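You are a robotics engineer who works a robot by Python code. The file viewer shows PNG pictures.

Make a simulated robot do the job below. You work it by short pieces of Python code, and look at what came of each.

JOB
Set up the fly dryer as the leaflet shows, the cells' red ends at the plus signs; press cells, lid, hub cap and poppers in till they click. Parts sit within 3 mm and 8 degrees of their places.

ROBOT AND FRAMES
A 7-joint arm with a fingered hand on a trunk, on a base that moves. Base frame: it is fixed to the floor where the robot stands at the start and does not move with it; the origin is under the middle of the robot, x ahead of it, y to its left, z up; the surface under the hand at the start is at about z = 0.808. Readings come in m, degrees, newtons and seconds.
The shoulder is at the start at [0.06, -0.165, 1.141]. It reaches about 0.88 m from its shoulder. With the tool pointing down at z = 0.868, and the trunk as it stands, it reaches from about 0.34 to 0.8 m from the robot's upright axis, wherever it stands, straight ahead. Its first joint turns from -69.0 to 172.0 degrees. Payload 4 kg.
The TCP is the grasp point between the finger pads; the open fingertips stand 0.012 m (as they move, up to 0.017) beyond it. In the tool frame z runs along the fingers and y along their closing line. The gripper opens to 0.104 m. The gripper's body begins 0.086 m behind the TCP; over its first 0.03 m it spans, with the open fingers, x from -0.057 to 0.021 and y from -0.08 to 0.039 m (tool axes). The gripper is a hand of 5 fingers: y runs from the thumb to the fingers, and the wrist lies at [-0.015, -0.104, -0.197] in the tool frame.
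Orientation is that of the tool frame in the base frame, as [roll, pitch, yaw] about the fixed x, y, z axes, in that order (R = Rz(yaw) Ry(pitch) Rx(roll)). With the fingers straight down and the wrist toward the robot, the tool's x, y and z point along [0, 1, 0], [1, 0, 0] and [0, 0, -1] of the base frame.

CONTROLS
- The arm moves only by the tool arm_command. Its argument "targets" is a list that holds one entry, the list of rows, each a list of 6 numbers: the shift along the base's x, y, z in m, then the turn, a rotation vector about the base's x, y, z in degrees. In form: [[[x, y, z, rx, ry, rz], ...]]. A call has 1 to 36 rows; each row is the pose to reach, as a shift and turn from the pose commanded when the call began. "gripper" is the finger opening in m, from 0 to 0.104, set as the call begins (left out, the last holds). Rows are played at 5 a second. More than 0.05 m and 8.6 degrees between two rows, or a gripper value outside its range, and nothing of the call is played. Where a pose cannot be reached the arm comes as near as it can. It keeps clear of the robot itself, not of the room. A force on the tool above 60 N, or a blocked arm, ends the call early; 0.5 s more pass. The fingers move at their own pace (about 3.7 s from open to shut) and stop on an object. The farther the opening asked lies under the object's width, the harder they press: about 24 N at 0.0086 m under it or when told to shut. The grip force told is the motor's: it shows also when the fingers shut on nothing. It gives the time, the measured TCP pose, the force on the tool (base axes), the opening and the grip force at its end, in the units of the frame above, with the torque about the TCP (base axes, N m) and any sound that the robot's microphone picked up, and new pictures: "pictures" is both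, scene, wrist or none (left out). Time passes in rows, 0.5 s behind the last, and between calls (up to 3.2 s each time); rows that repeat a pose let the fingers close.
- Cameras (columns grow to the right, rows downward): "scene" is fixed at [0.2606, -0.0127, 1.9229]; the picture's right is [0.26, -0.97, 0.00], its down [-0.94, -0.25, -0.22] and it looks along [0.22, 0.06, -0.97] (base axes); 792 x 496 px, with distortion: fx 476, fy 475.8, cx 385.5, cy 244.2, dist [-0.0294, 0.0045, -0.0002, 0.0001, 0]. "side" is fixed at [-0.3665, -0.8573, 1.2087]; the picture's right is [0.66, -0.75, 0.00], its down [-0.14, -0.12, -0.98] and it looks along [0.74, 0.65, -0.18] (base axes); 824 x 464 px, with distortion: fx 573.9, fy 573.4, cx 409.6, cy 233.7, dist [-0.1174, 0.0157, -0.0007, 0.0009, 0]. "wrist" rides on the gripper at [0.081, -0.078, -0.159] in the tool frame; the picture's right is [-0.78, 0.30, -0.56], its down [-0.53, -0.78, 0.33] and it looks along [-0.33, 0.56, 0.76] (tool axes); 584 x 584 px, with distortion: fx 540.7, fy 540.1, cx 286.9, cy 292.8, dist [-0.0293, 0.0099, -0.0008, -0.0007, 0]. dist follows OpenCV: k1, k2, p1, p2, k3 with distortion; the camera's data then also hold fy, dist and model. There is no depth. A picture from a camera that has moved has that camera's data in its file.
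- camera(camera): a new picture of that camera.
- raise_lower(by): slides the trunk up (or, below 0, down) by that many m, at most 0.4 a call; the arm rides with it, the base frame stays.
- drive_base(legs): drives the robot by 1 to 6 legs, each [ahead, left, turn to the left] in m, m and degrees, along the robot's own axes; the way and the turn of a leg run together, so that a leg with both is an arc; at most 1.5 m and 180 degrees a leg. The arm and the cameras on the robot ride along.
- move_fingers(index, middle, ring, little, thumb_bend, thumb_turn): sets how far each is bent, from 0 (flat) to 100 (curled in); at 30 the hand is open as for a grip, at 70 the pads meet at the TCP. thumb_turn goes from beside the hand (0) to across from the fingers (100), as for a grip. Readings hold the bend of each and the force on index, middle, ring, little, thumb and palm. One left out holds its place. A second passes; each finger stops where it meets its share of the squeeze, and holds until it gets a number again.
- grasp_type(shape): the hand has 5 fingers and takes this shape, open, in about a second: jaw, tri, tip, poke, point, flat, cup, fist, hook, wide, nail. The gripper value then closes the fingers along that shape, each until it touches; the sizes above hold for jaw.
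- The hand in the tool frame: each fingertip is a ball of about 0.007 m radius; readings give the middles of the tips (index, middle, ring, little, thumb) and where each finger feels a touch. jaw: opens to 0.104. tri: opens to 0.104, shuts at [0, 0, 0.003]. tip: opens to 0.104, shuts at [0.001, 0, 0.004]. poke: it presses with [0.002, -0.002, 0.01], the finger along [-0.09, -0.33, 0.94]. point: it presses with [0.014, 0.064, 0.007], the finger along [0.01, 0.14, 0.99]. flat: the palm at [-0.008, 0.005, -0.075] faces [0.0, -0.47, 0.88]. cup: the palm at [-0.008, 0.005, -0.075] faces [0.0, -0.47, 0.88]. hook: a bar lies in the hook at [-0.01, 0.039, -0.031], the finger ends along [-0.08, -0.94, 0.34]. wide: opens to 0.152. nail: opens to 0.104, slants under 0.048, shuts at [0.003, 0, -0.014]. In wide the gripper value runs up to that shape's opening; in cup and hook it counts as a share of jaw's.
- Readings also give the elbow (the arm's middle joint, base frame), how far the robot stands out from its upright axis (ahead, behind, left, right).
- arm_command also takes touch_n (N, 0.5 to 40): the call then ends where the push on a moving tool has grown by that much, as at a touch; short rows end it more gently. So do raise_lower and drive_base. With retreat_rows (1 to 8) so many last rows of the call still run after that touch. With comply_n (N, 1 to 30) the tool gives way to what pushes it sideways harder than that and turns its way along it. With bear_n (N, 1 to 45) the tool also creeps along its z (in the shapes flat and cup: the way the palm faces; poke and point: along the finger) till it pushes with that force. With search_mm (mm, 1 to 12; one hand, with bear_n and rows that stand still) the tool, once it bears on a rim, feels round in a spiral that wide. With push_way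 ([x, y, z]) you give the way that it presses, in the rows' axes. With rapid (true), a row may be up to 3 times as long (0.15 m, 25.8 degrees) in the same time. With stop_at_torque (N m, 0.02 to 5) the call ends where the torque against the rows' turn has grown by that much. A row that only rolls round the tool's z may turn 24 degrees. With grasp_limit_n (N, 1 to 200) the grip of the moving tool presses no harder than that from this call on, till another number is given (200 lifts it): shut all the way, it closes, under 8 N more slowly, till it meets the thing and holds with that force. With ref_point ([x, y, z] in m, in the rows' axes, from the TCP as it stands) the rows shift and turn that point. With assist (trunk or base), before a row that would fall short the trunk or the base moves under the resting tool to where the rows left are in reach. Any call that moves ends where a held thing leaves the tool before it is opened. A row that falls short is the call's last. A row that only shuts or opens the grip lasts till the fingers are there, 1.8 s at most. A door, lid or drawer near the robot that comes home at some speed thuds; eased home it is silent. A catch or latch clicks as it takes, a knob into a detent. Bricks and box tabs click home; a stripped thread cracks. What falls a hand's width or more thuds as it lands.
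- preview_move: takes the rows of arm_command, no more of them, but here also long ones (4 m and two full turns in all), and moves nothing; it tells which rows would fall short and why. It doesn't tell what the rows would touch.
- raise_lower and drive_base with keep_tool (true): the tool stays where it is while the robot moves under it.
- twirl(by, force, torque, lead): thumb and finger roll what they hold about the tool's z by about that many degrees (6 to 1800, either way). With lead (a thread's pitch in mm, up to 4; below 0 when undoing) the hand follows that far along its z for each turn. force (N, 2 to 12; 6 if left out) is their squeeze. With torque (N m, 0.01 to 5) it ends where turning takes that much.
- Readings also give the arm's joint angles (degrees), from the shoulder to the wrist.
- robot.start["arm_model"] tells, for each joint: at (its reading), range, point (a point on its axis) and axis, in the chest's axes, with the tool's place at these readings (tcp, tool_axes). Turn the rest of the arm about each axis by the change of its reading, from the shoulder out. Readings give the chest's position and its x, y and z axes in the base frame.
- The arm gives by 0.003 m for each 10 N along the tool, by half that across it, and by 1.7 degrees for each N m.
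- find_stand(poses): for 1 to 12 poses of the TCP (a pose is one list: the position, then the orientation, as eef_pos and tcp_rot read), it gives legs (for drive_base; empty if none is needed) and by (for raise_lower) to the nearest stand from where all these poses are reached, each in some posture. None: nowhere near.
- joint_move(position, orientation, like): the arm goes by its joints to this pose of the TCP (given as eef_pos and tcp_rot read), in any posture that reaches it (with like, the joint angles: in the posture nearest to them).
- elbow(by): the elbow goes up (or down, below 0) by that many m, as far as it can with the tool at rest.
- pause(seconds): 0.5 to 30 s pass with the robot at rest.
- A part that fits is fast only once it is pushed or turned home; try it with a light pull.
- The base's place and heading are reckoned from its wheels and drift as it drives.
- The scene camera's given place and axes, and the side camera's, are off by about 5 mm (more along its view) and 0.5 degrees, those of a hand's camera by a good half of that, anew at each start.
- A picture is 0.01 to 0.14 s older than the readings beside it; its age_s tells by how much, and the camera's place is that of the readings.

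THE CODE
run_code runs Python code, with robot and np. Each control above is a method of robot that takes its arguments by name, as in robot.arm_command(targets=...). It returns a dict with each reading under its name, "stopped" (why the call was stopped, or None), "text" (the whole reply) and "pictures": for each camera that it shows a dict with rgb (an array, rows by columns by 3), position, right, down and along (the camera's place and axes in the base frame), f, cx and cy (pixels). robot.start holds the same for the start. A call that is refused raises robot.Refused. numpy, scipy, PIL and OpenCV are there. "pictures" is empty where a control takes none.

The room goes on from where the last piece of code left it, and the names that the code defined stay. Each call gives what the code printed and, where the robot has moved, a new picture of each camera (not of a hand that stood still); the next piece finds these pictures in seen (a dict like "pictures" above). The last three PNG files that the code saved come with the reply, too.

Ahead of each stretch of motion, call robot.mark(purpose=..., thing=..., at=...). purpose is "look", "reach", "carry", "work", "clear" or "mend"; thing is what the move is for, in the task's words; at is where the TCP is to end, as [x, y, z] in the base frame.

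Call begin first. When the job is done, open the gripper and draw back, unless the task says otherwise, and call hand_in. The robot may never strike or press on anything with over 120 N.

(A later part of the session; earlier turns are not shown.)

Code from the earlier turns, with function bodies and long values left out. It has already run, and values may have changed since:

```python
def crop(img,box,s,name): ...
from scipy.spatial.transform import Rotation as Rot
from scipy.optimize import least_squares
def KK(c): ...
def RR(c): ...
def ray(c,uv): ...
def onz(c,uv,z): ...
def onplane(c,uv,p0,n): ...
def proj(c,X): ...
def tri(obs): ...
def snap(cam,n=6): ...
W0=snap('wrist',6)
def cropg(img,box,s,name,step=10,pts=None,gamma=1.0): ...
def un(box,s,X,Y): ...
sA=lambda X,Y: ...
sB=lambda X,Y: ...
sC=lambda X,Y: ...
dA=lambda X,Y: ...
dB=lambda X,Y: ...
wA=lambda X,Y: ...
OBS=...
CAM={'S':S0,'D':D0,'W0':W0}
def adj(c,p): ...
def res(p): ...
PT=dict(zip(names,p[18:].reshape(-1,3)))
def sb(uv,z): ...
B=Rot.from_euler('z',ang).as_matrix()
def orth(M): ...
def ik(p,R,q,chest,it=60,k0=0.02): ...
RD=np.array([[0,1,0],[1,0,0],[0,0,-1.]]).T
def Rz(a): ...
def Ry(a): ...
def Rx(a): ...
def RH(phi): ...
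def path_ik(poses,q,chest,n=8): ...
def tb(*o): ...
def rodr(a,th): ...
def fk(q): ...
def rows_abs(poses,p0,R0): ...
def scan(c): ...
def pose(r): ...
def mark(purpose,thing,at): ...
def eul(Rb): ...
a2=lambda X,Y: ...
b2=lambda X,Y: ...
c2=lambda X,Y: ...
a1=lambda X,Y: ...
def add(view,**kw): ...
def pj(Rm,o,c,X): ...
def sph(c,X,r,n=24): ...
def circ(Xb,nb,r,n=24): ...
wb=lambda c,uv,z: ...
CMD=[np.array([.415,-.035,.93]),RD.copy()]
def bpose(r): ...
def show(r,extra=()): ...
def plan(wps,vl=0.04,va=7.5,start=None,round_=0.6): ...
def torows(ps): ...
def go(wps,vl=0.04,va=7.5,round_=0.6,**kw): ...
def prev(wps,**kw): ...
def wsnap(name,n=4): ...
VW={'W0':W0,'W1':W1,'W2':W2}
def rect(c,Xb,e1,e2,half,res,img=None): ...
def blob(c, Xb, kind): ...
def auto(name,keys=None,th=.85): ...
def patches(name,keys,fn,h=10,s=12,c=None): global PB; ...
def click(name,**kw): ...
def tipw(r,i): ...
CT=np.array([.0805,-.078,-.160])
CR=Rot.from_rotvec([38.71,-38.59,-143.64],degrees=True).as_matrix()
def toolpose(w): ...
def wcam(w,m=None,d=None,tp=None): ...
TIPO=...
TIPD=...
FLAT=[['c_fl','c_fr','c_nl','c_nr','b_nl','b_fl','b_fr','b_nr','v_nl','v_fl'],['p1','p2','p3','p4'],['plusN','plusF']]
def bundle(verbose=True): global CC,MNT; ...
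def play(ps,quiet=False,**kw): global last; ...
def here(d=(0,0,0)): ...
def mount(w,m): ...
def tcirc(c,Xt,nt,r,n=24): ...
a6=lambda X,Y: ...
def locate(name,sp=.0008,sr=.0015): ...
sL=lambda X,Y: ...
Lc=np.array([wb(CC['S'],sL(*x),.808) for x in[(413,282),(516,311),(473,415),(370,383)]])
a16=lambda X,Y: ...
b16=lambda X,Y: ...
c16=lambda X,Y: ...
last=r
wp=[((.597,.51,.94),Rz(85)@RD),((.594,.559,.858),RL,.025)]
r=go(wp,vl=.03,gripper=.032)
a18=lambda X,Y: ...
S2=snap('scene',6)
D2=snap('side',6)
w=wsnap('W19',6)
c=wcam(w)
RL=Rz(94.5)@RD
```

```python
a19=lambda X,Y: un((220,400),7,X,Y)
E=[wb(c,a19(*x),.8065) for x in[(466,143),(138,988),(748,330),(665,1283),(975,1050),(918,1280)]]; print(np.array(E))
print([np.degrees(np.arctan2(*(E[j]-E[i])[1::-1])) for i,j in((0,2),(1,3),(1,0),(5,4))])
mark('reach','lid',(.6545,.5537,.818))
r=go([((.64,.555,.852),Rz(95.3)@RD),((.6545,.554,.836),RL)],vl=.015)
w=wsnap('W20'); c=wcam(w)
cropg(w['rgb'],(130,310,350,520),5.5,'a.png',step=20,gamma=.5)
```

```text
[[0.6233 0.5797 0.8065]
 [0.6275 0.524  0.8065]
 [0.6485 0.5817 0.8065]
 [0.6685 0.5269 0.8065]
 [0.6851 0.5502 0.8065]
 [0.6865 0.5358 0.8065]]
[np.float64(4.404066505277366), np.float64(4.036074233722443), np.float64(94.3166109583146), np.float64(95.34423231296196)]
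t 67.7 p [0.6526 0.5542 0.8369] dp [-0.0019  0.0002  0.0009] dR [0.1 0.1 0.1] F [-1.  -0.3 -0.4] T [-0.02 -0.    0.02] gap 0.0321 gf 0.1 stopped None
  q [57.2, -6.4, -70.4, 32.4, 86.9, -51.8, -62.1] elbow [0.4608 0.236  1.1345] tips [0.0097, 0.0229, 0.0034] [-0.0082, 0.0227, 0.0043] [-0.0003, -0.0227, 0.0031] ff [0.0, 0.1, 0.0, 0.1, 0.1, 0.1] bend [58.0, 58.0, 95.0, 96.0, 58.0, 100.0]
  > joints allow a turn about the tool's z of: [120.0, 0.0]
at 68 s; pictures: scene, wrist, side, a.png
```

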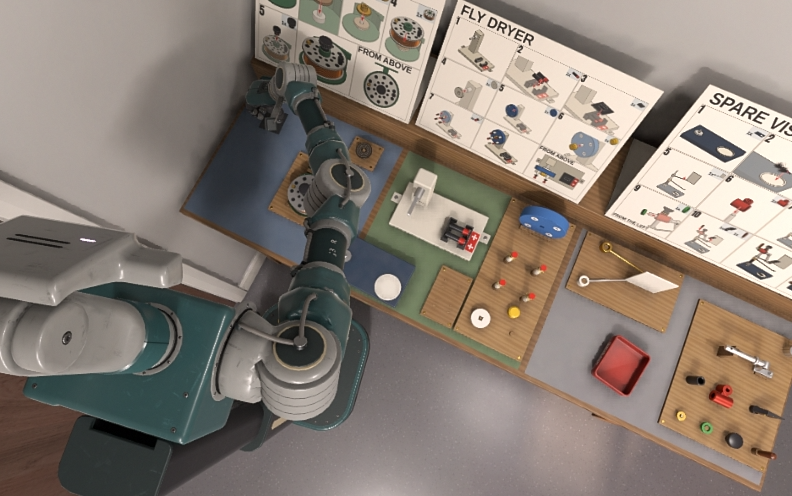

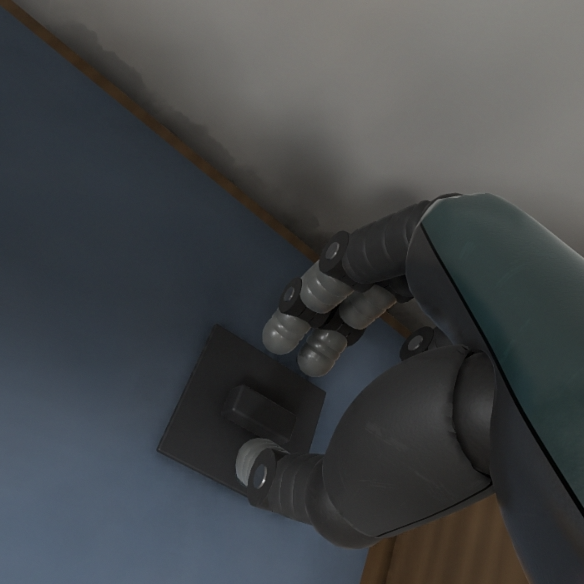

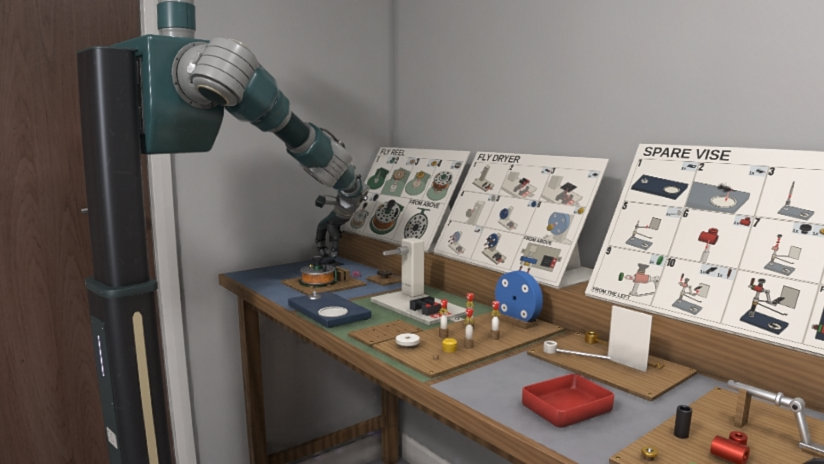

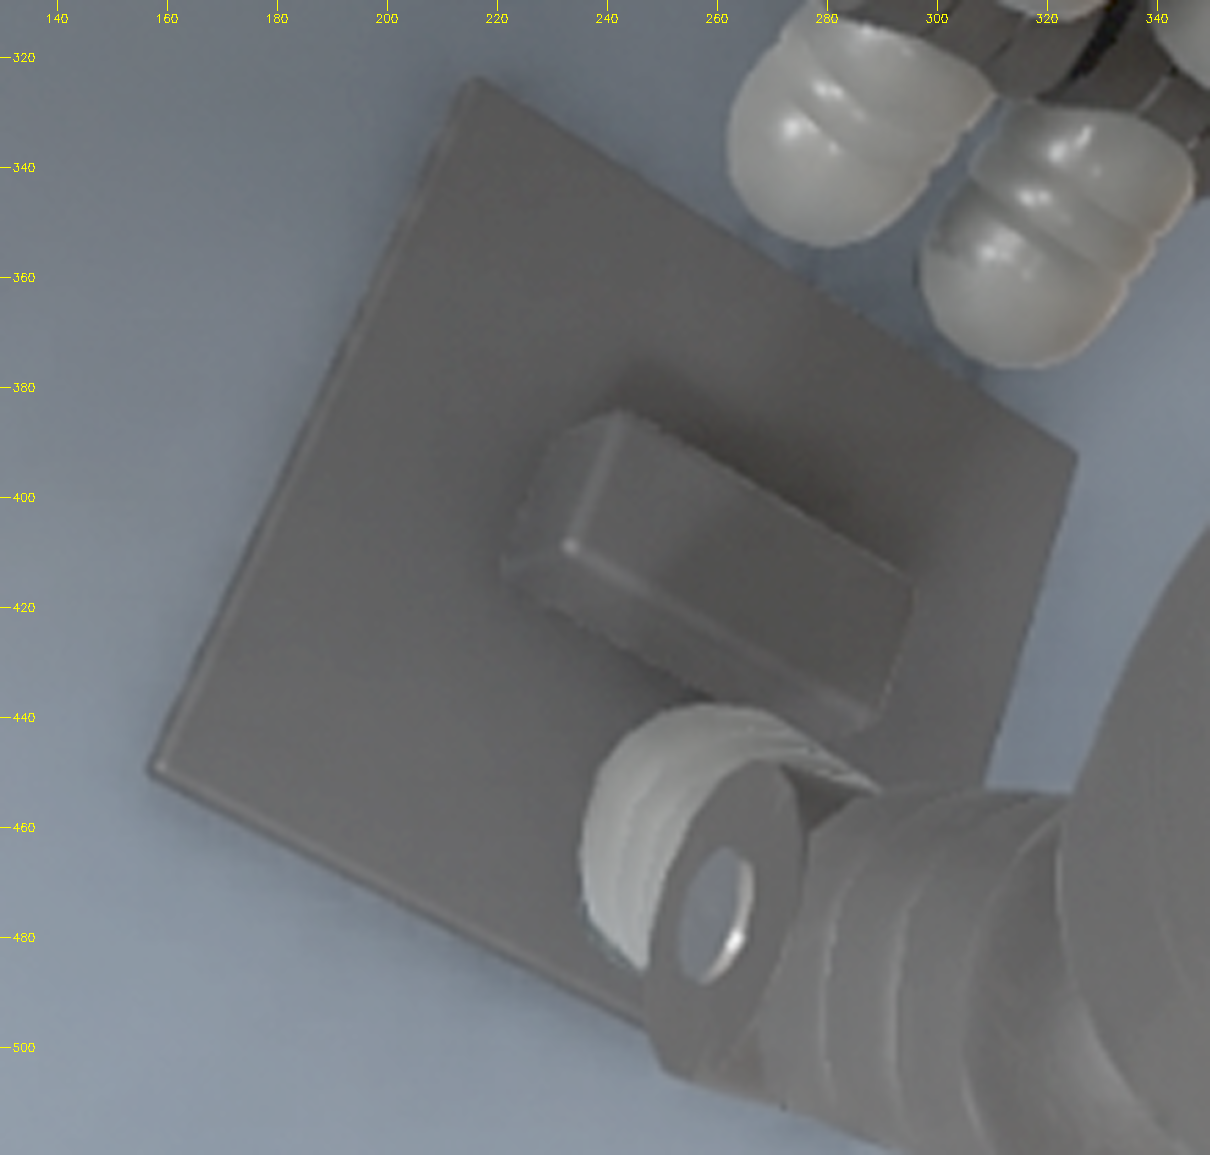

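```python
a20=lambda X,Y: un((130,310),5.5,X,Y)
print(B.T@c['tool'][0])
for z in(.805,.8065):
    E=np.array([wb(c,a20(*x),z) for x in[(480,72),(1082,455),(158,769),(985,788)]]); print(E,(E[1]+E[2])/2,np.linalg.norm(E[0]-E[1]),np.linalg.norm(E[0]-E[2]),np.degrees(np.arctan2(*(E[1]-E[0])[1::-1])))
for z in(.814,.816): 
    E=np.array([wb(c,a20(*x),z) for x in[(623,405),(921,588),(872,722),(565,549)]]); print(E,E.mean(0))
```

```text
[0.6532 0.5532 0.8365]
[[0.6273 0.5808 0.805 ]
 [0.6869 0.5849 0.805 ]
 [0.6313 0.5248 0.805 ]
 [0.6892 0.5561 0.805 ]] [0.6591 0.5549 0.805 ] 0.059803789181712 0.05607297957638561 3.999853858438782
[[0.6269 0.5799 0.8065]
 [0.6861 0.584  0.8065]
 [0.6309 0.5244 0.8065]
 [0.6883 0.5554 0.8065]] [0.6585 0.5542 0.8065] 0.059329584519784505 0.05562835777754804 3.99985385843872
[[0.6458 0.5605 0.814 ]
 [0.673  0.5622 0.814 ]
 [0.6734 0.5513 0.814 ]
 [0.6466 0.5491 0.814 ]] [0.6597 0.5558 0.814 ]
[[0.645  0.5595 0.816 ]
 [0.672  0.5612 0.816 ]
 [0.6723 0.5504 0.816 ]
 [0.6458 0.5483 0.816 ]] [0.6588 0.5548 0.816 ]
at 68 s; pictures: none, as the robot has not moved
```

```python
RL=Rz(94.0)@RD
r=go([((.6597,.556,.829),RL,.005),((.6597,.556,.821),RL,.004),((.6597,.556,.813),RL,.001)],round_=0.3,touch_n=2.5)
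if r['stopped'] and 'force' in r['stopped']:
    r=play([here((0,0,.0006))]*4,gripper=0.0,grasp_limit_n=20)
w=wsnap('W21'); c=wcam(w)
cropg(w['rgb'],(150,280,380,520),5,'a.png',step=20,gamma=.5)
```

```text
t 71.2 p [0.6596 0.556  0.8151] dp [-0.0001  0.      0.0021] dR [-0.   0.3  0.2] F [ 0.2 -0.3  1.8] T [-0.03 -0.03  0.04] gap 0.0327 gf 0.1 stopped stopped in row 14: the force on the tool changed by as much as was asked; the commanded pose now lies on the row's line, as far along as the tool got
  q [59.0, -13.5, -73.5, 15.5, 97.6, -50.1, -74.2] elbow [0.4502 0.2743 1.1468] tips [0.0097, 0.0229, 0.0034] [-0.0082, 0.0227, 0.0043] [-0.0005, -0.0239, 0.0028] ff [0.0, 0.1, 0.0, 0.0, 1.0, 0.0] bend [58.0, 58.0, 95.0, 96.0, 57.0, 100.0]
  > touch: [-, -, -, -, [0.0025, -0.0271, 0.0121]]
  > joints allow a turn about the tool's z of: [20.0, 0.0]
  > stopped in row 14: the force on the tool changed by as much as was asked; the commanded pose now lies on the row's line, as far along as the tool got
  (cmd on line) [0.6597 0.556  0.8151]
t 73.7 p [0.6596 0.5557 0.8152] dp [-0.0001 -0.0003 -0.0005] dR [ 0.2 -0.2  0.2] F [ 0.4 -0.  -0.8] T [ 0.   -0.01  0.01] gap 0.0084 gf 20.0 stopped None
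  q [58.6, -12.1, -74.1, 18.4, 97.0, -49.4, -72.5] elbow [0.4515 0.2661 1.1459] tips [0.0082, 0.0122, 0.0035] [-0.009, 0.0119, 0.0029] [0.0001, -0.0091, 0.0023] ff [9.8, 8.8, 0.1, 0.0, 19.2, 0.1] bend [66.0, 66.0, 100.0, 100.0, 68.0, 100.0]
  > mean force: [0.18, 0.01, 0.22]
  > touch: [[0.0091, 0.0064, 0.004], [-0.0096, 0.0079, 0.0025], -, -, [0.0001, -0.0056, 0.0026]]
  > joints allow a turn about the tool's z of: [20.0, 0.0]
at 74 s; pictures: scene, wrist, side, a.png
```

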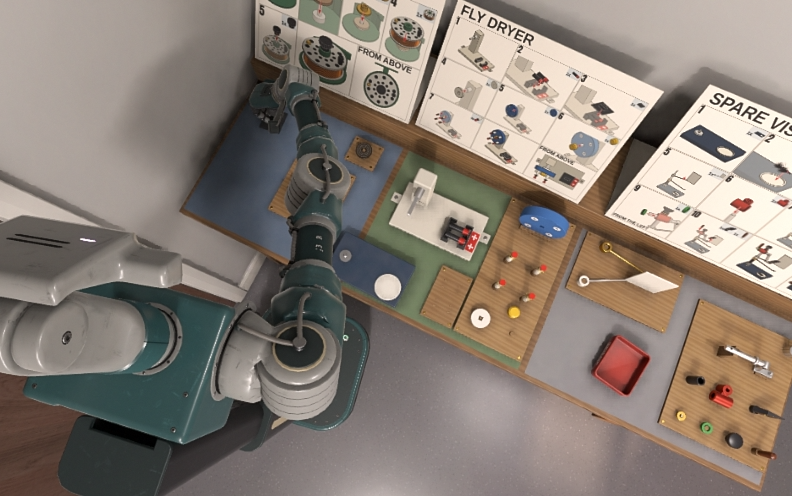

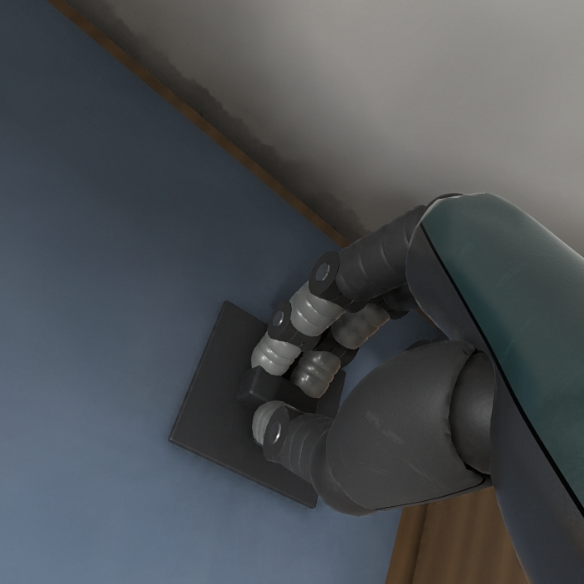

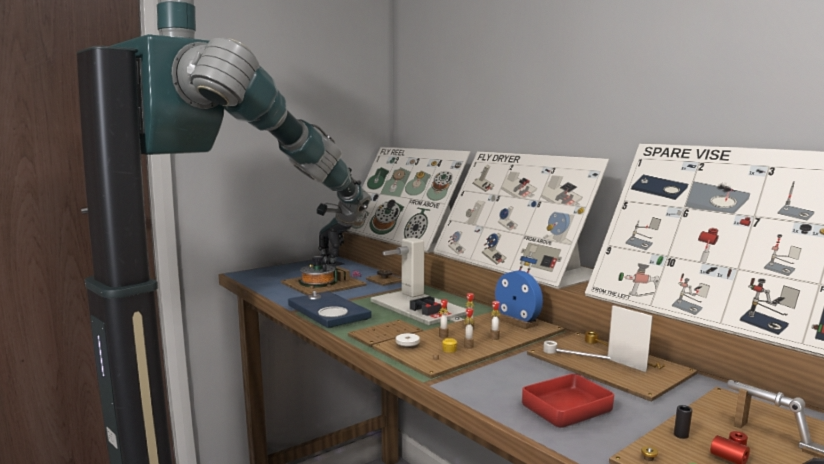

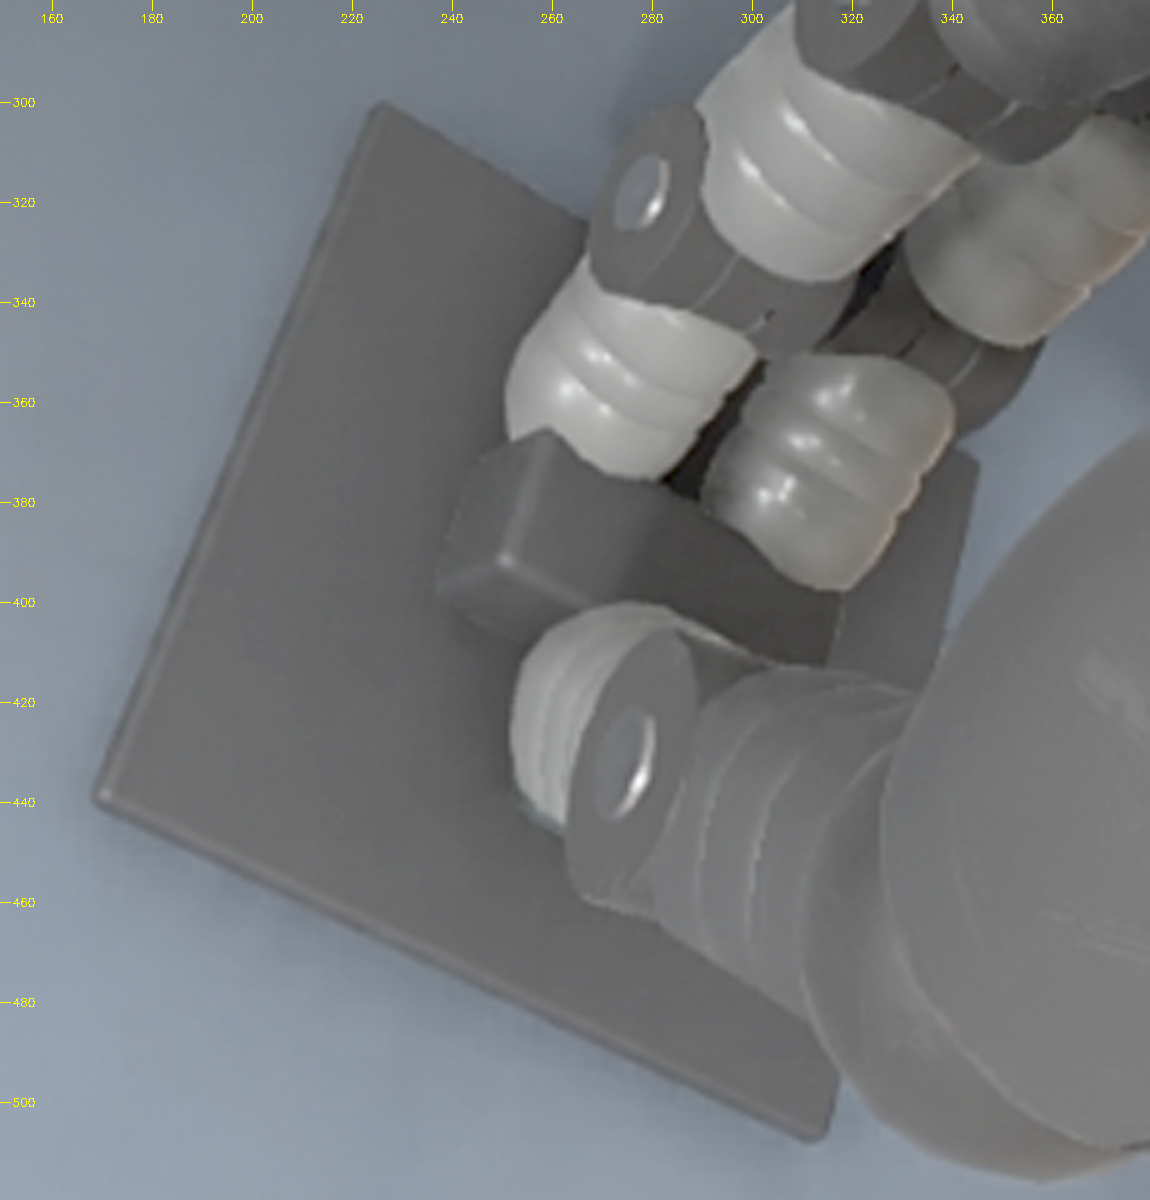

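```python
ch0=np.array([.002,-.003,1.311])
for d in([0,.05,0],[.0,.10,0],[.03,.08,0]):
    print(d); cc=ch0+B@np.array(d)
    q=path_ik([('lid',(.583,.008,.846),RD),('spc',(.423,-.122,.825),Rz(45)@RD),('H',(.52,.123,.925),RH(135)),('Hin',(.585,.123,.925),RH(135)),('wheel',(.682,-.161,.905),RD),('win',(.52,.123,.965),RD),
      ('cap',(.47,-.186,.823),Rz(75)@RD),('H',(.52,.123,.925),RH(135)),('p2',(.577,-.196,.845),Rz(75)@RD),('lr',(.50,.096,.898),RH(135)),('p1',(.577,-.126,.845),Rz(75)@RD),('ul',(.50,.15,.952),RH(135))],[25,20,-36,90,0,-72,47],cc)
```

```text
[0, 0.05, 0]
lid [ 20.  26. -34.  94.   7. -69.  46.] 0.0 0.0 [ 0.2359 -0.2158  1.0265]
spc [  1.  69. -42. 110.  47. -26.   7.] 0.0 0.0 [ 0.1627 -0.4051  1.1787]
H [ 27.  35. -74. 110. -27. -54. -51.] 0.0 0.0 [ 0.2572 -0.2506  1.056 ]
Hin [ 32.  33. -71. 100. -20. -46. -54.] 0.0 0.0 [ 0.2808 -0.2372  1.0652]
wheel [ 26.  28.  -7.  79.  22. -66.  12.] 0.0 0.0 [ 0.2658 -0.2297  1.0504]
win [ 22.   6. -32. 109.  -8. -97.  41.] 0.0 0.0 [ 0.2333 -0.1021  1.0027]
cap [  1.  57. -19.  87.  93. -57. -72.] 0.0 0.0 [ 0.1644 -0.3725  1.1213]
H [ 10.  27. -52. 110. -25. -46. -72.] 0.0 0.0 [ 0.1801 -0.2273  1.0088]
p2 [ 27.  49. -28.  64.  92. -68. -79.] 0.0 0.0 [ 0.253  -0.3246  1.1143]
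lr [  4.  30. -50. 109. -30. -41. -67.] 0.0 0.0 [ 0.1527 -0.249   1.0118]
p1 [ 27.  45. -30.  71.  86. -65. -69.] 0.0 0.0 [ 0.2582 -0.3063  1.0992]
ul [ 19.  28. -64. 114. -26. -57. -64.] 0.0 0.0 [ 0.2237 -0.2236  1.0238]
[0.0, 0.1, 0]
lid [ 17.  32. -31.  95.  12. -66.  44.] 0.0 0.0 [ 0.2236 -0.2013  1.0373]
spc [ -1.  76. -44. 107.  62. -18.  -5.] 0.0 0.0 [ 0.1624 -0.3687  1.2159]
H [ 20.  41. -66. 113. -27. -48. -53.] 0.0 0.0 [ 0.2256 -0.2408  1.0642]
Hin [ 27.  39. -65. 104. -20. -41. -56.] 0.0 0.0 [ 0.2554 -0.2256  1.0713]
wheel [ 25.  33.  -5.  76.  28. -64.   8.] 0.0 0.0 [ 0.2609 -0.2055  1.0615]
win [ 19.  13. -28. 114.  -2. -96.  39.] 0.0 0.0 [ 0.2261 -0.0957  1.0028]
cap [ -1.  58. -14.  81.  98. -61. -81.] 0.0 0.0 [ 0.1578 -0.3286  1.1277]
H [  2.  31. -42. 113. -20. -40. -79.] 0.0 0.0 [ 0.1436 -0.206   1.0136]
p2 [ 28.  50. -27.  56.  95. -71. -86.] 0.0 0.0 [ 0.2548 -0.2806  1.1229]
lr [ -4.  33. -40. 112. -26. -34. -74.] 0.0 0.0 [ 0.1162 -0.2252  1.0206]
p1 [ 27.  48. -29.  66.  91. -67. -76.] 0.0 0.0 [ 0.254 -0.271  1.111]
ul [ 11.  34. -56. 118. -24. -51. -68.] 0.0 0.0 [ 0.1901 -0.2133  1.03  ]
[0.03, 0.08, 0]
lid [ 14.  31. -32. 101.   8. -69.  47.] 0.0 0.0 [ 0.2385 -0.2191  1.0292]
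spc [ -7.  76. -41. 113.  43. -18.  12.] 0.0 0.0 [ 0.1829 -0.3908  1.2159]
H [ 19.  39. -70. 115. -31. -53. -52.] 0.0 0.0 [ 0.253  -0.2498  1.0548]
Hin [ 25.  38. -67. 107. -23. -46. -54.] 0.0 0.0 [ 0.2805 -0.2377  1.0624]
wheel [ 20.  33.  -5.  85.  26. -66.  13.] 0.0 0.0 [ 0.2661 -0.2297  1.0487]
win [ 17.  11. -32. 118.  -7. -99.  41.] 0.0 0.0 [ 0.2412 -0.1028  0.995 ]
cap [ -7.  62. -16.  89. 100. -53. -77.] 0.0 0.0 [ 0.1729 -0.3642  1.1483]
H [  2.  30. -47. 115. -27. -44. -74.] 0.0 0.0 [ 0.1699 -0.222   1.0109]
p2 [ 20.  54. -27.  68.  97. -66. -80.] 0.0 0.0 [ 0.2559 -0.3216  1.1267]
lr [ -5.  33. -45. 115. -33. -38. -68.] 0.0 0.0 [ 0.1414 -0.2419  1.0183]
p1 [ 21.  51. -29.  76.  90. -63. -70.] 0.0 0.0 [ 0.2609 -0.3069  1.1116]
ul [ 11.  32. -61. 120. -29. -56. -65.] 0.0 0.0 [ 0.217  -0.2218  1.0226]
at 74 s; pictures: none, as the robot has not moved
```

```python
mark('carry','lid',(.583,.008,.847))
r=go([((.659,.555,.84),RL,.01),((.635,.46,.95),Rz(60)@RD),((.63,.27,1.0),Rz(5)@RD)],va=8)
w=wsnap('W22'); c=wcam(w)
cropg(w['rgb'],(150,280,380,520),5,'a.png',step=20,gamma=.5)
```

```text
t 78.2 p [0.6303 0.2701 1.0006] dp [0.0003 0.0001 0.0006] dR [ 0.1  0.  -0. ] F [ 0.7 -0.9 -1. ] T [0.03 0.04 0.03] gap 0.0081 gf 19.8 stopped None
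  q [62.0, 46.8, -77.9, 118.3, 33.3, -81.5, 76.8] elbow [ 0.4469 -0.0653  1.198 ] tips [0.0082, 0.0122, 0.0035] [-0.009, 0.0119, 0.0029] [0.0011, -0.0087, 0.0015] ff [10.1, 8.2, 0.0, 0.1, 19.7, 0.0] bend [66.0, 67.0, 100.0, 100.0, 68.0, 100.0]
  > touch: [[0.0097, 0.0069, 0.0034], [-0.0087, 0.0075, 0.0028], -, -, [0.0006, -0.0054, 0.0024]]
  > joints allow a turn about the tool's z of: [100.0, -230.0]
at 78 s; pictures: scene, wrist, side, a.png
```

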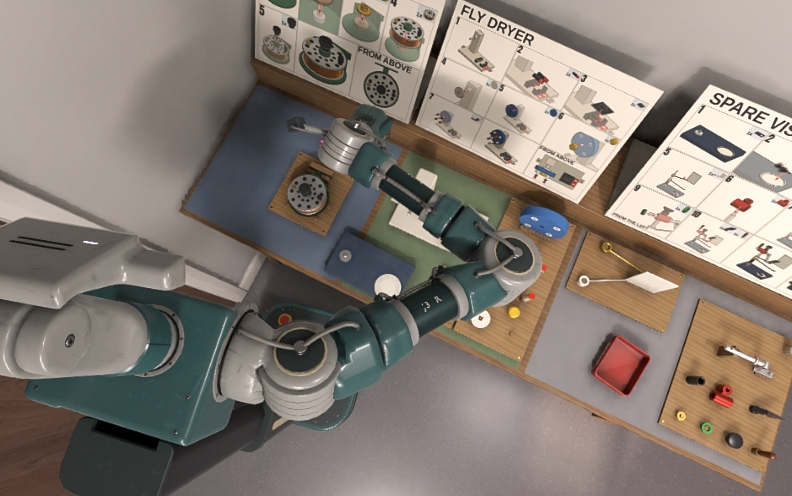

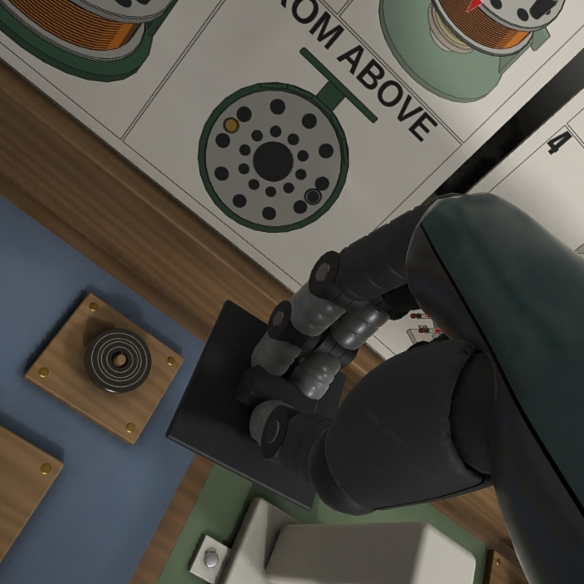

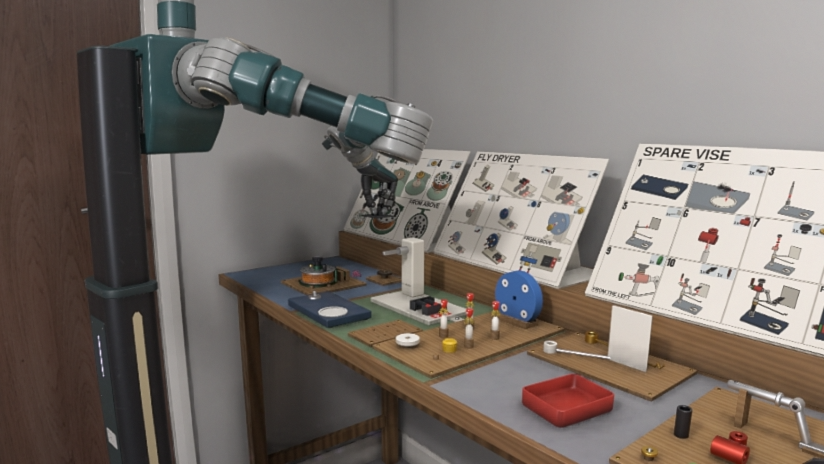

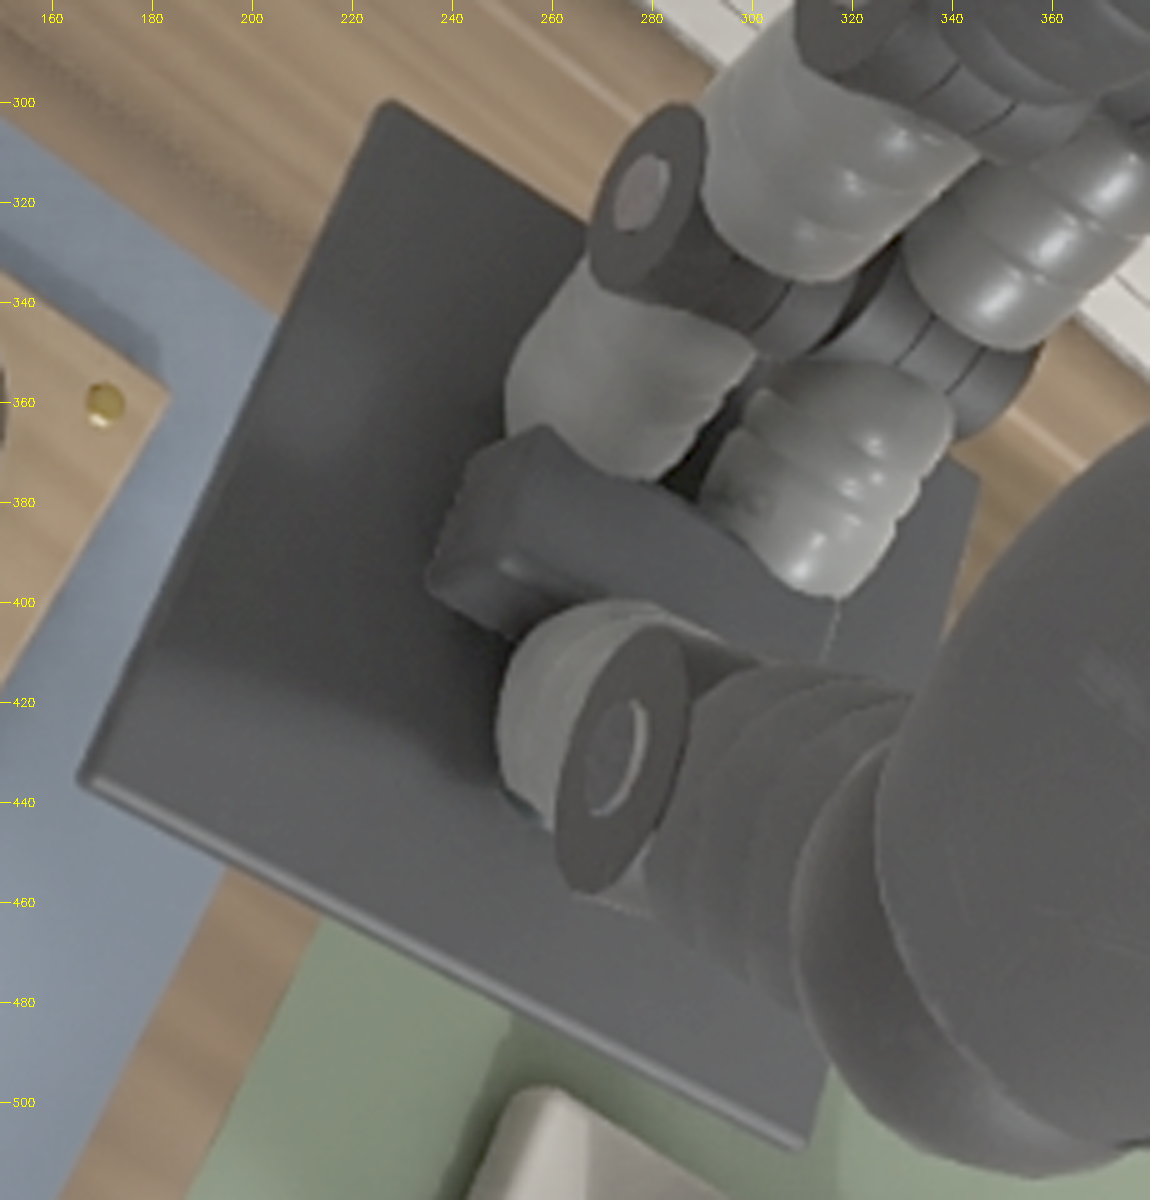

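```python
d=Rz(0.2)@B@np.array([-.10,-.19,0])
r=robot.drive_base(legs=[[float(d[0]),float(d[1]),0]]); last=r; CMD[0],CMD[1]=bpose(last); show(r); print(r['robot x, y, heading'])
w=wsnap('W23'); c=wcam(w); CMD[0],CMD[1]=B.T@c['tool'][0],B.T@c['tool'][1]; w['cmd']=(CMD[0].copy(),CMD[1].copy())
cropg(w['rgb'],(0,0,584,584),2,'a.png',step=50,gamma=.6)
```

```text
t 80.5 p [0.531  0.0839 1.001 ] dp [0. 0. 0.] dR [0. 0. 0.] F [-0.   0.8 -0.6] T [-0.01  0.01  0.02] gap 0.0081 gf 20.4 stopped None
  q [62.1, 46.8, -77.9, 118.3, 33.3, -81.5, 76.7] elbow [ 0.3495 -0.2505  1.1978] tips [0.0082, 0.0122, 0.0035] [-0.009, 0.0119, 0.0029] [0.0011, -0.0087, 0.0015] ff [10.0, 8.2, 0.0, 0.0, 19.7, 0.0] bend [66.0, 67.0, 100.0, 100.0, 68.0, 100.0]
  > touch: [[0.0087, 0.007, 0.0037], [-0.0091, 0.0073, 0.0029], -, -, [0.0007, -0.0044, 0.003]]
[0.0167, 0.0913, -0.1]
at 81 s; pictures: scene, wrist, side, a.png
```

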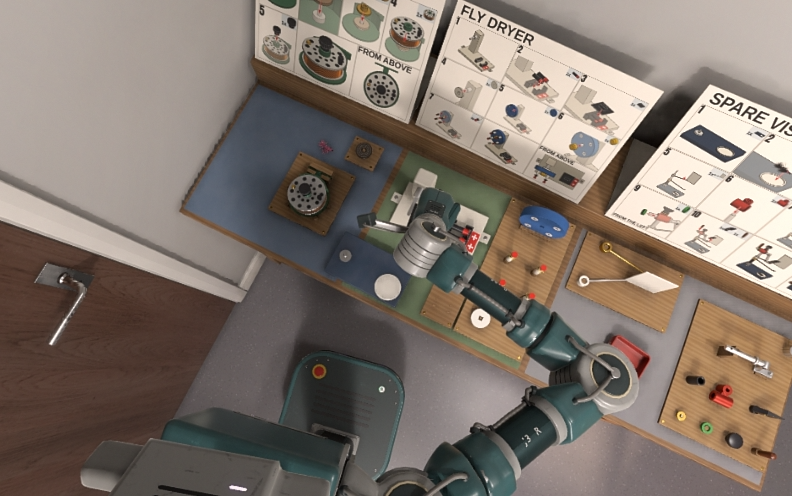

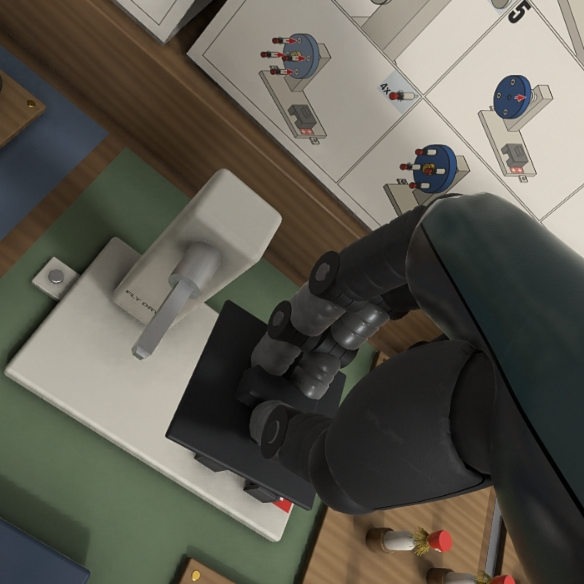

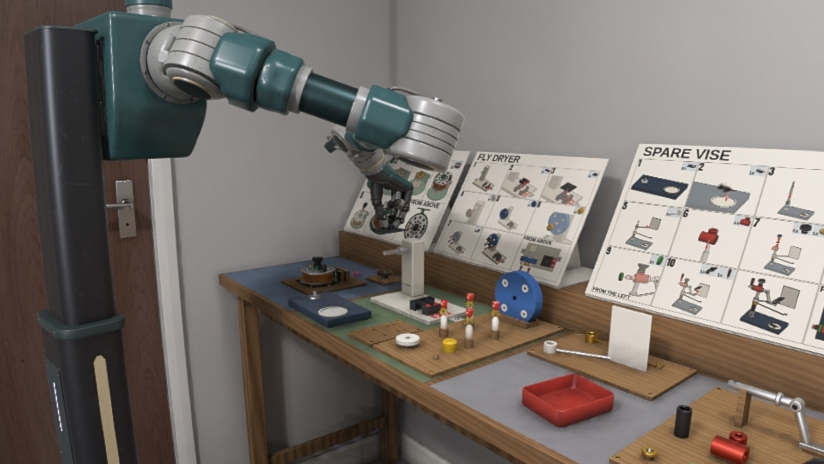

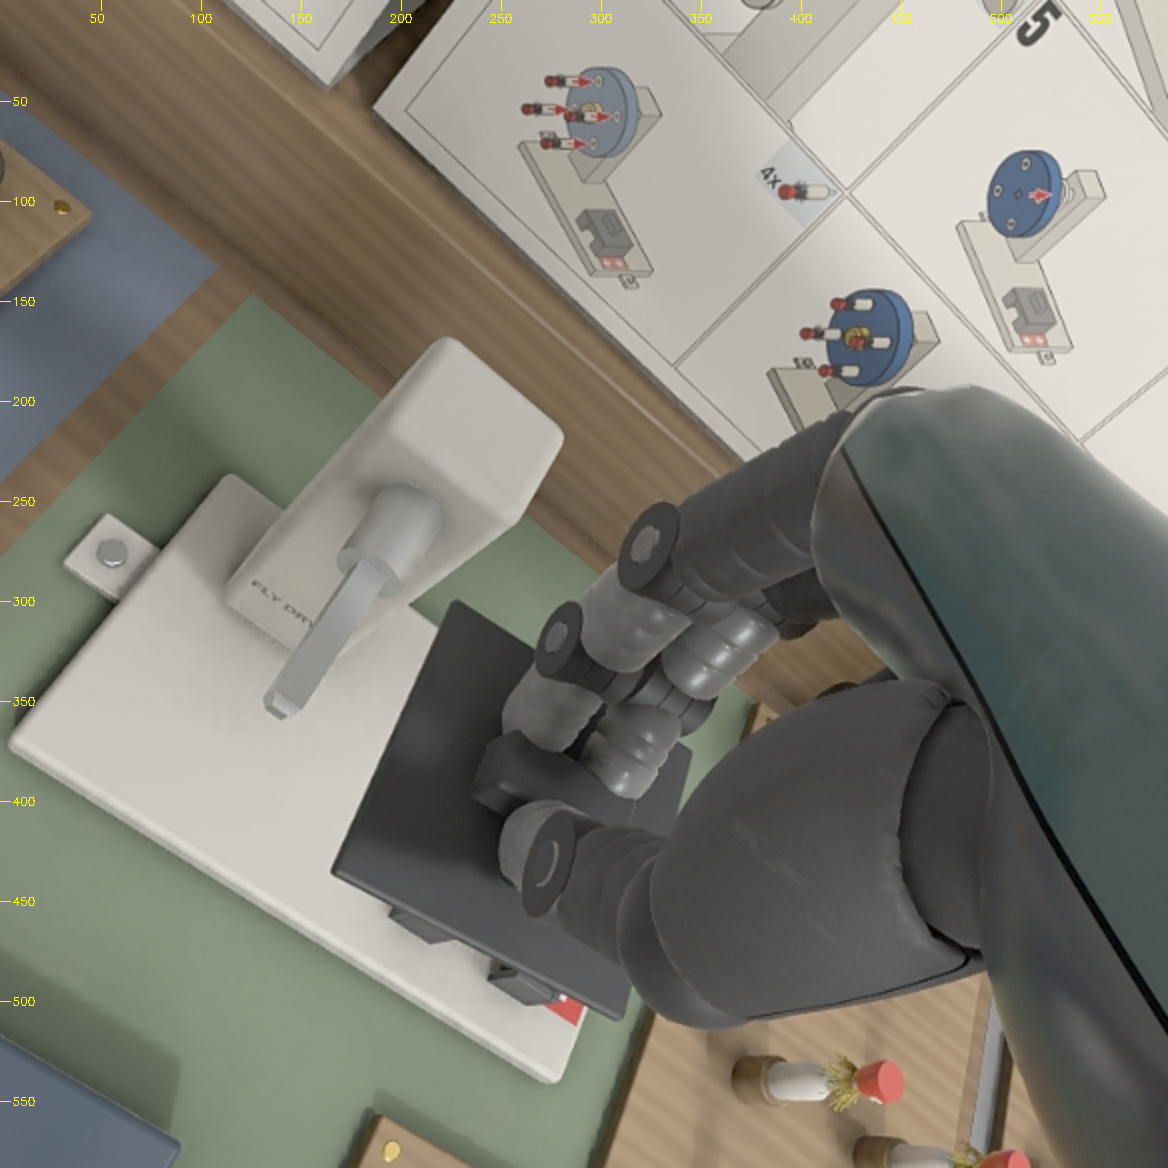

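```python
patches('W23',['screwL','c_fl','r_fr','kb_nl','kb_nl2','kb_nr2','kb_nr','p1'],'a.png',h=15,s=9)
cropg(w['rgb'],(120,230,240,370),8,'b.png',gamma=.8)
cropg(w['rgb'],(355,515,465,565),11,'c.png',gamma=.7)
```

```text
at 81 s; pictures: a.png, b.png, c.png
```

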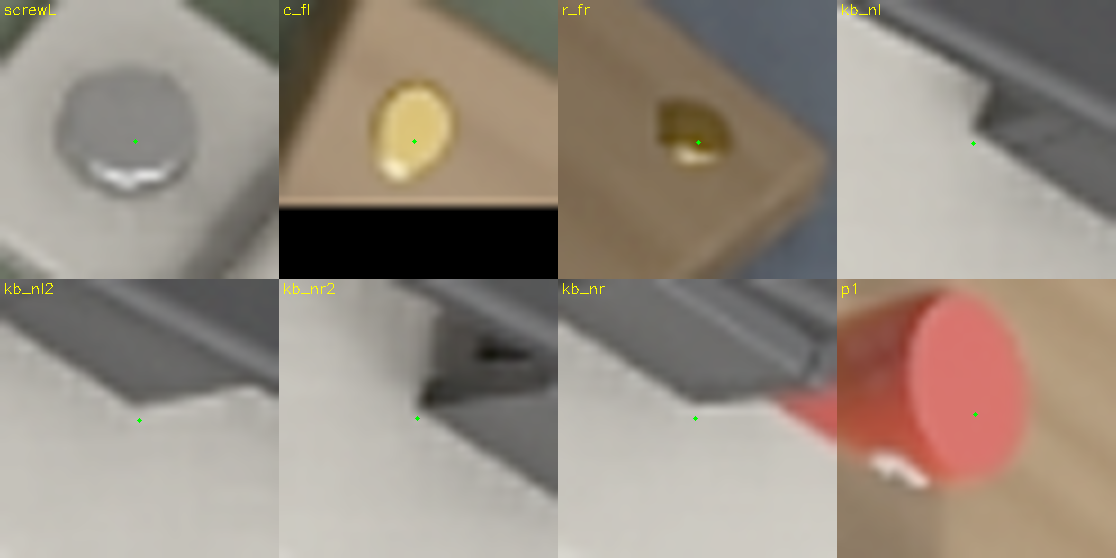

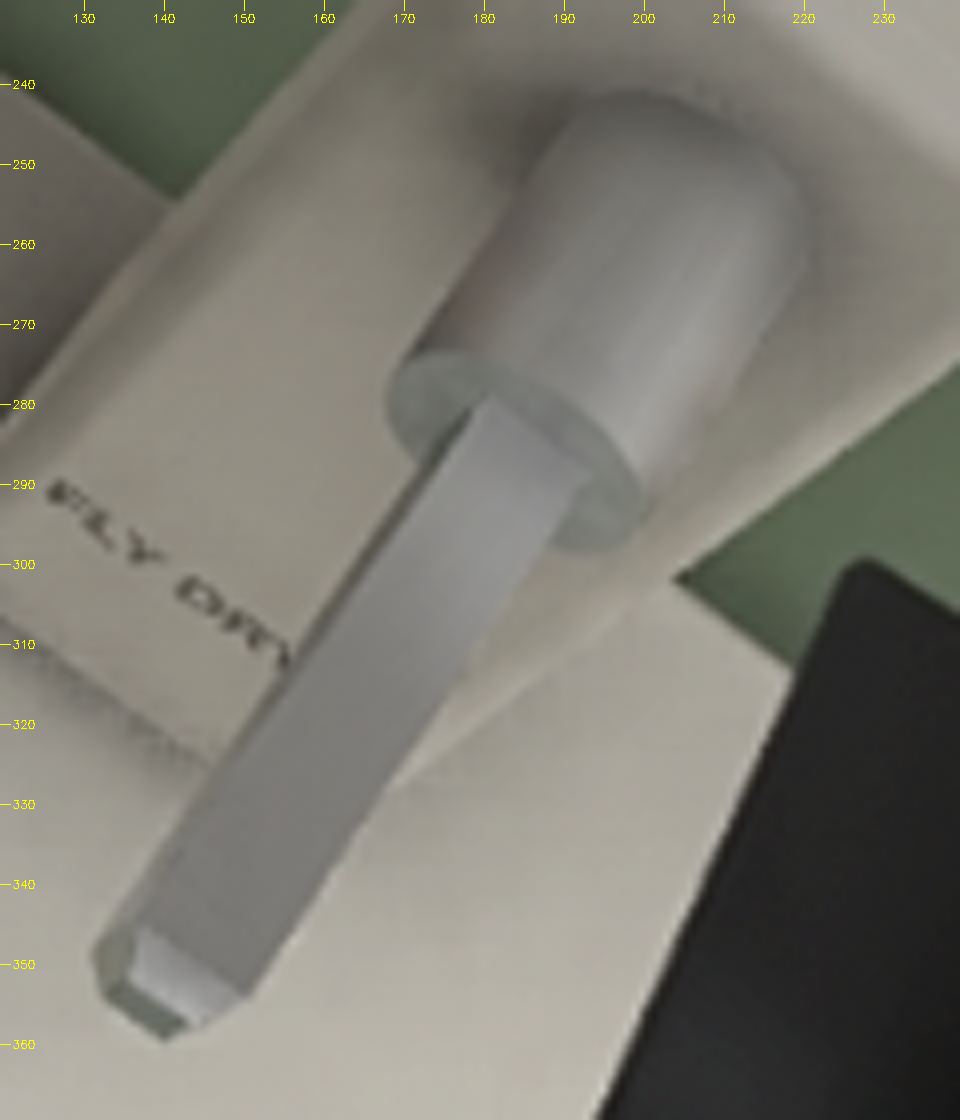

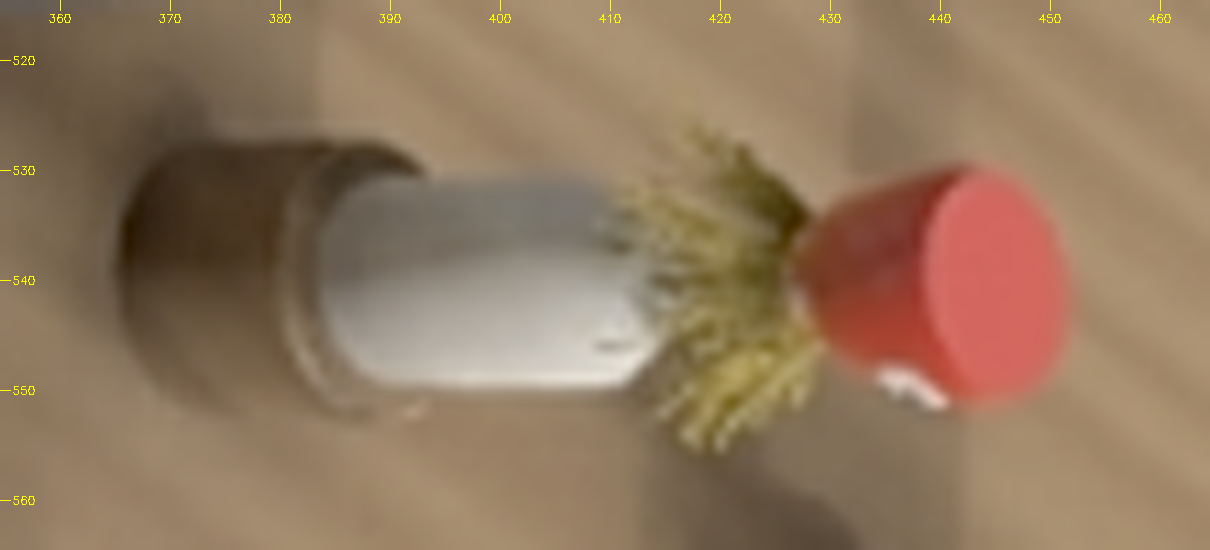

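```python
click('W23',screwL=(127,130),c_fl=(413,129),r_fr=(695,132),kb_nl=(972,128),kb_nl2=(137,407),kb_nr2=(416,404),kb_nr=(697,404),p1=(970,386))
b23=lambda X,Y: un((120,230),8,X,Y)
add('W23',shaft=b23(147,1008),sh_l=b23(143,927),sh_r=b23(251,995)); add('W16',sh_l=a16(540,461),sh_r=a16(579,575))
CAM['W23']=VW['W23']
import inspect
def bundle(verbose=False,keys=()):
    global CC,MNT,DR
    names=[k for k in OBS if len([v for v in OBS[k] if v in CAM])>1]; views=list(CAM)
    X0=np.array([PT[k] if k in PT else tri([(CAM[c],np.array(uv)) for c,uv in OBS[k].items() if c in CAM])[0] for k in names])
    idx={v:[i for i,k in enumerate(names) if v in OBS[k]] for v in views}
    uv={v:np.array([OBS[names[i]][v] for i in idx[v]]) for v in views}
    nv=len(views); fl=[[names.index(k) for k in f if k in names] for f in FLAT]; cache={}
    def cam(v,m,d,dr):
        key=(v,m.tobytes(),d.tobytes(),dr.tobytes())
        if key not in cache:
            if v[0]=='W':
                w=CAM[v]
                if 'tp' not in w: w['tp']=toolpose(w)
                p,R=w['tp']
                if int(v[1:])<23: Q=rodr([0,0,1],dr[2]); p=Q@p+[dr[0],dr[1],0]; R=Q@R
                c=wcam(w,m,d,(p,R)); c['R']=np.array([c['right'],c['down'],c['along']])
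            else: c=adj(CAM[v],d); c['R']=RR(c)
            cache[key]=c
        return cache[key]
    def cams(p): return {v:cam(v,p[:6],p[9+6*j:15+6*j],p[6:9]) for j,v in enumerate(views)}
    def res(p):
        cs=cams(p);X=p[9+6*nv:].reshape(-1,3);r=[p[:3]/.003,p[3:6]/.005,p[6:8]/.003,p[8:9]/.005]
        for j,v in enumerate(views):
            q=p[9+6*j:15+6*j]
            r+=[q[:3]/.0005,q[3:]/.0012] if v[0]=='W' else [q[:3]/.006,q[3:]/.008]
            if idx[v]: r.append(((pj(cs[v]['R'],cs[v]['position'],cs[v],X[idx[v]])-uv[v])/.3).ravel())
        for v,t,u,s in TIPO:
            c=cs[v]; r.append((pj(c['R'],c['position'],c,(c['tool'][0]+c['tool'][1]@t)[None])[0]-u)/s)
        for v,x,u,s in TIPD:
            c=cs[v]; r.append((pj(c['R'],c['position'],c,(rodr([0,0,1],p[8])@x+[p[6],p[7],0])[None])[0]-u)/s)
        for f in fl: r.append((X[f,2]-X[f,2].mean())/.0003)
        return np.concatenate(r)
    sol=least_squares(res,np.r_[np.zeros(9+6*nv),X0.ravel()],x_scale=.001,loss='soft_l1',f_scale=2)
    p=sol.x;CC.update(cams(p));MNT=p[:6];DR=p[6:9];PT.update(zip(names,p[9+6*nv:].reshape(-1,3)))
    cov=np.linalg.inv(sol.jac.T@sol.jac)
    print('cost',round(sol.cost,1),'mount',MNT,'drift',DR,'sd',np.sqrt(np.diag(cov))[:9])
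    for j,v in enumerate(views):
        if v[0]=='W' and int(v[1:])>=23: print(v,p[9+6*j:15+6*j],'tool-cmd',(B.T@CC[v]['tool'][0]-CAM[v]['cmd'][0]))
    for k in (names if verbose else keys): print(k,B.T@PT[k],{v:np.round(proj(CC[v],PT[k])[0]-u,1).tolist() for v,u in OBS[k].items() if v in CAM and np.abs(proj(CC[v],PT[k])[0]-u).max()>.6})
bundle(keys=['shaft','sh_l','sh_r','k_fl','k_fr','k_nl','k_nr','p1','screwL','screwR'])
c=CC['W23']; zt=(PT['sh_l'][2]+PT['sh_r'][2])/2; print('root',wb(c,b23(487,395),zt),wb(c,b23(593,468),zt))
def tcam():
    c=dict(W0); Rc=Rot.from_rotvec(-MNT[3:]).as_matrix()@CR; c['position']=CT+MNT[:3]; c['right'],c['down'],c['along']=Rc; return c
def fitlid(E):
    tc=tcam(); a,b,t=.030,.0282,.0022
    L={'far':((a,b,0),(-a,b,0)),'right':((-a,b,0),(-a,-b,0)),'near':((a,-b,t),(-a,-b,t)),'left':((a,b,t),(a,-b,t))}
    def f(p):
        R=Rot.from_rotvec(p[3:]).as_matrix(); r=[]
        for k,pts in E.items():
            A_,B_=[R@np.array(x)+p[:3]-tc['position'] for x in L[k]]; n=np.cross(A_,B_); n/=np.linalg.norm(n)
            r+=[ray(tc,u)@n*540/.4 for u in pts]
        return np.r_[r,(p[2]-.0115)/.001,p[3:5]/.03]
    s=least_squares(f,[0,0,.0115,0,0,0],x_scale=.001); print(s.cost,s.x[:3],np.degrees(s.x[3:])); return s.x
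a22=lambda X,Y: un((150,280),5,X,Y)
LP=fitlid({'far':[a22(410,107),a22(580,215),a22(965,466)],'right':[a22(976,498),a22(943,630),a22(826,1078),a22(810,1130)],'near':[a22(100,793),a22(450,975),a22(780,1143)],'left':[a22(368,124),a22(230,425),a22(85,752)]})
LP0=fitlid({'far':[a22(400,110),a22(580,219),a22(965,453)],'right':[a22(977,485),a22(944,635),a22(836,1088),a22(828,1125)],'near':[a22(112,813),a22(450,975),a22(800,1138)],'left':[a22(364,124),a22(236,425),a22(99,772)]})
```

```text
cost 54.3 mount [ 0.0011  0.0013  0.0026  0.0035 -0.0011  0.0048] drift [ 0.0006 -0.0004  0.0017] sd [0.0004 0.0004 0.0008 0.0015 0.0013 0.0014 0.0006 0.001  0.0015]
W23 [-0.      0.     -0.0001  0.0002 -0.0001 -0.0003] tool-cmd [-0.      0.     -0.0001]
shaft [0.5457 0.1233 0.925 ] {}
sh_l [0.5464 0.1269 0.9322] {}
sh_r [0.5477 0.1195 0.9301] {}
k_fl [0.612  0.0386 0.8332] {}
k_fr [ 0.6118 -0.022   0.8334] {}
k_nl [0.5554 0.0383 0.8331] {}
k_nr [ 0.5553 -0.0219  0.8332] {}
p1 [ 0.5777 -0.1265  0.8824] {}
screwL [0.6086 0.18   0.8072] {}
screwR [ 0.6083 -0.0584  0.807 ] {}
root [0.588  0.1274 0.9311] [0.5884 0.1195 0.9311]
2.3316283594533997 [-0.0001  0.0014  0.0107] [ 1.2166 -0.7489  0.3094]
3.3157117286617472 [-0.0006  0.0015  0.0107] [ 0.9728 -0.7495 -1.5143]
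at 81 s; pictures: none, as the robot has not moved
```

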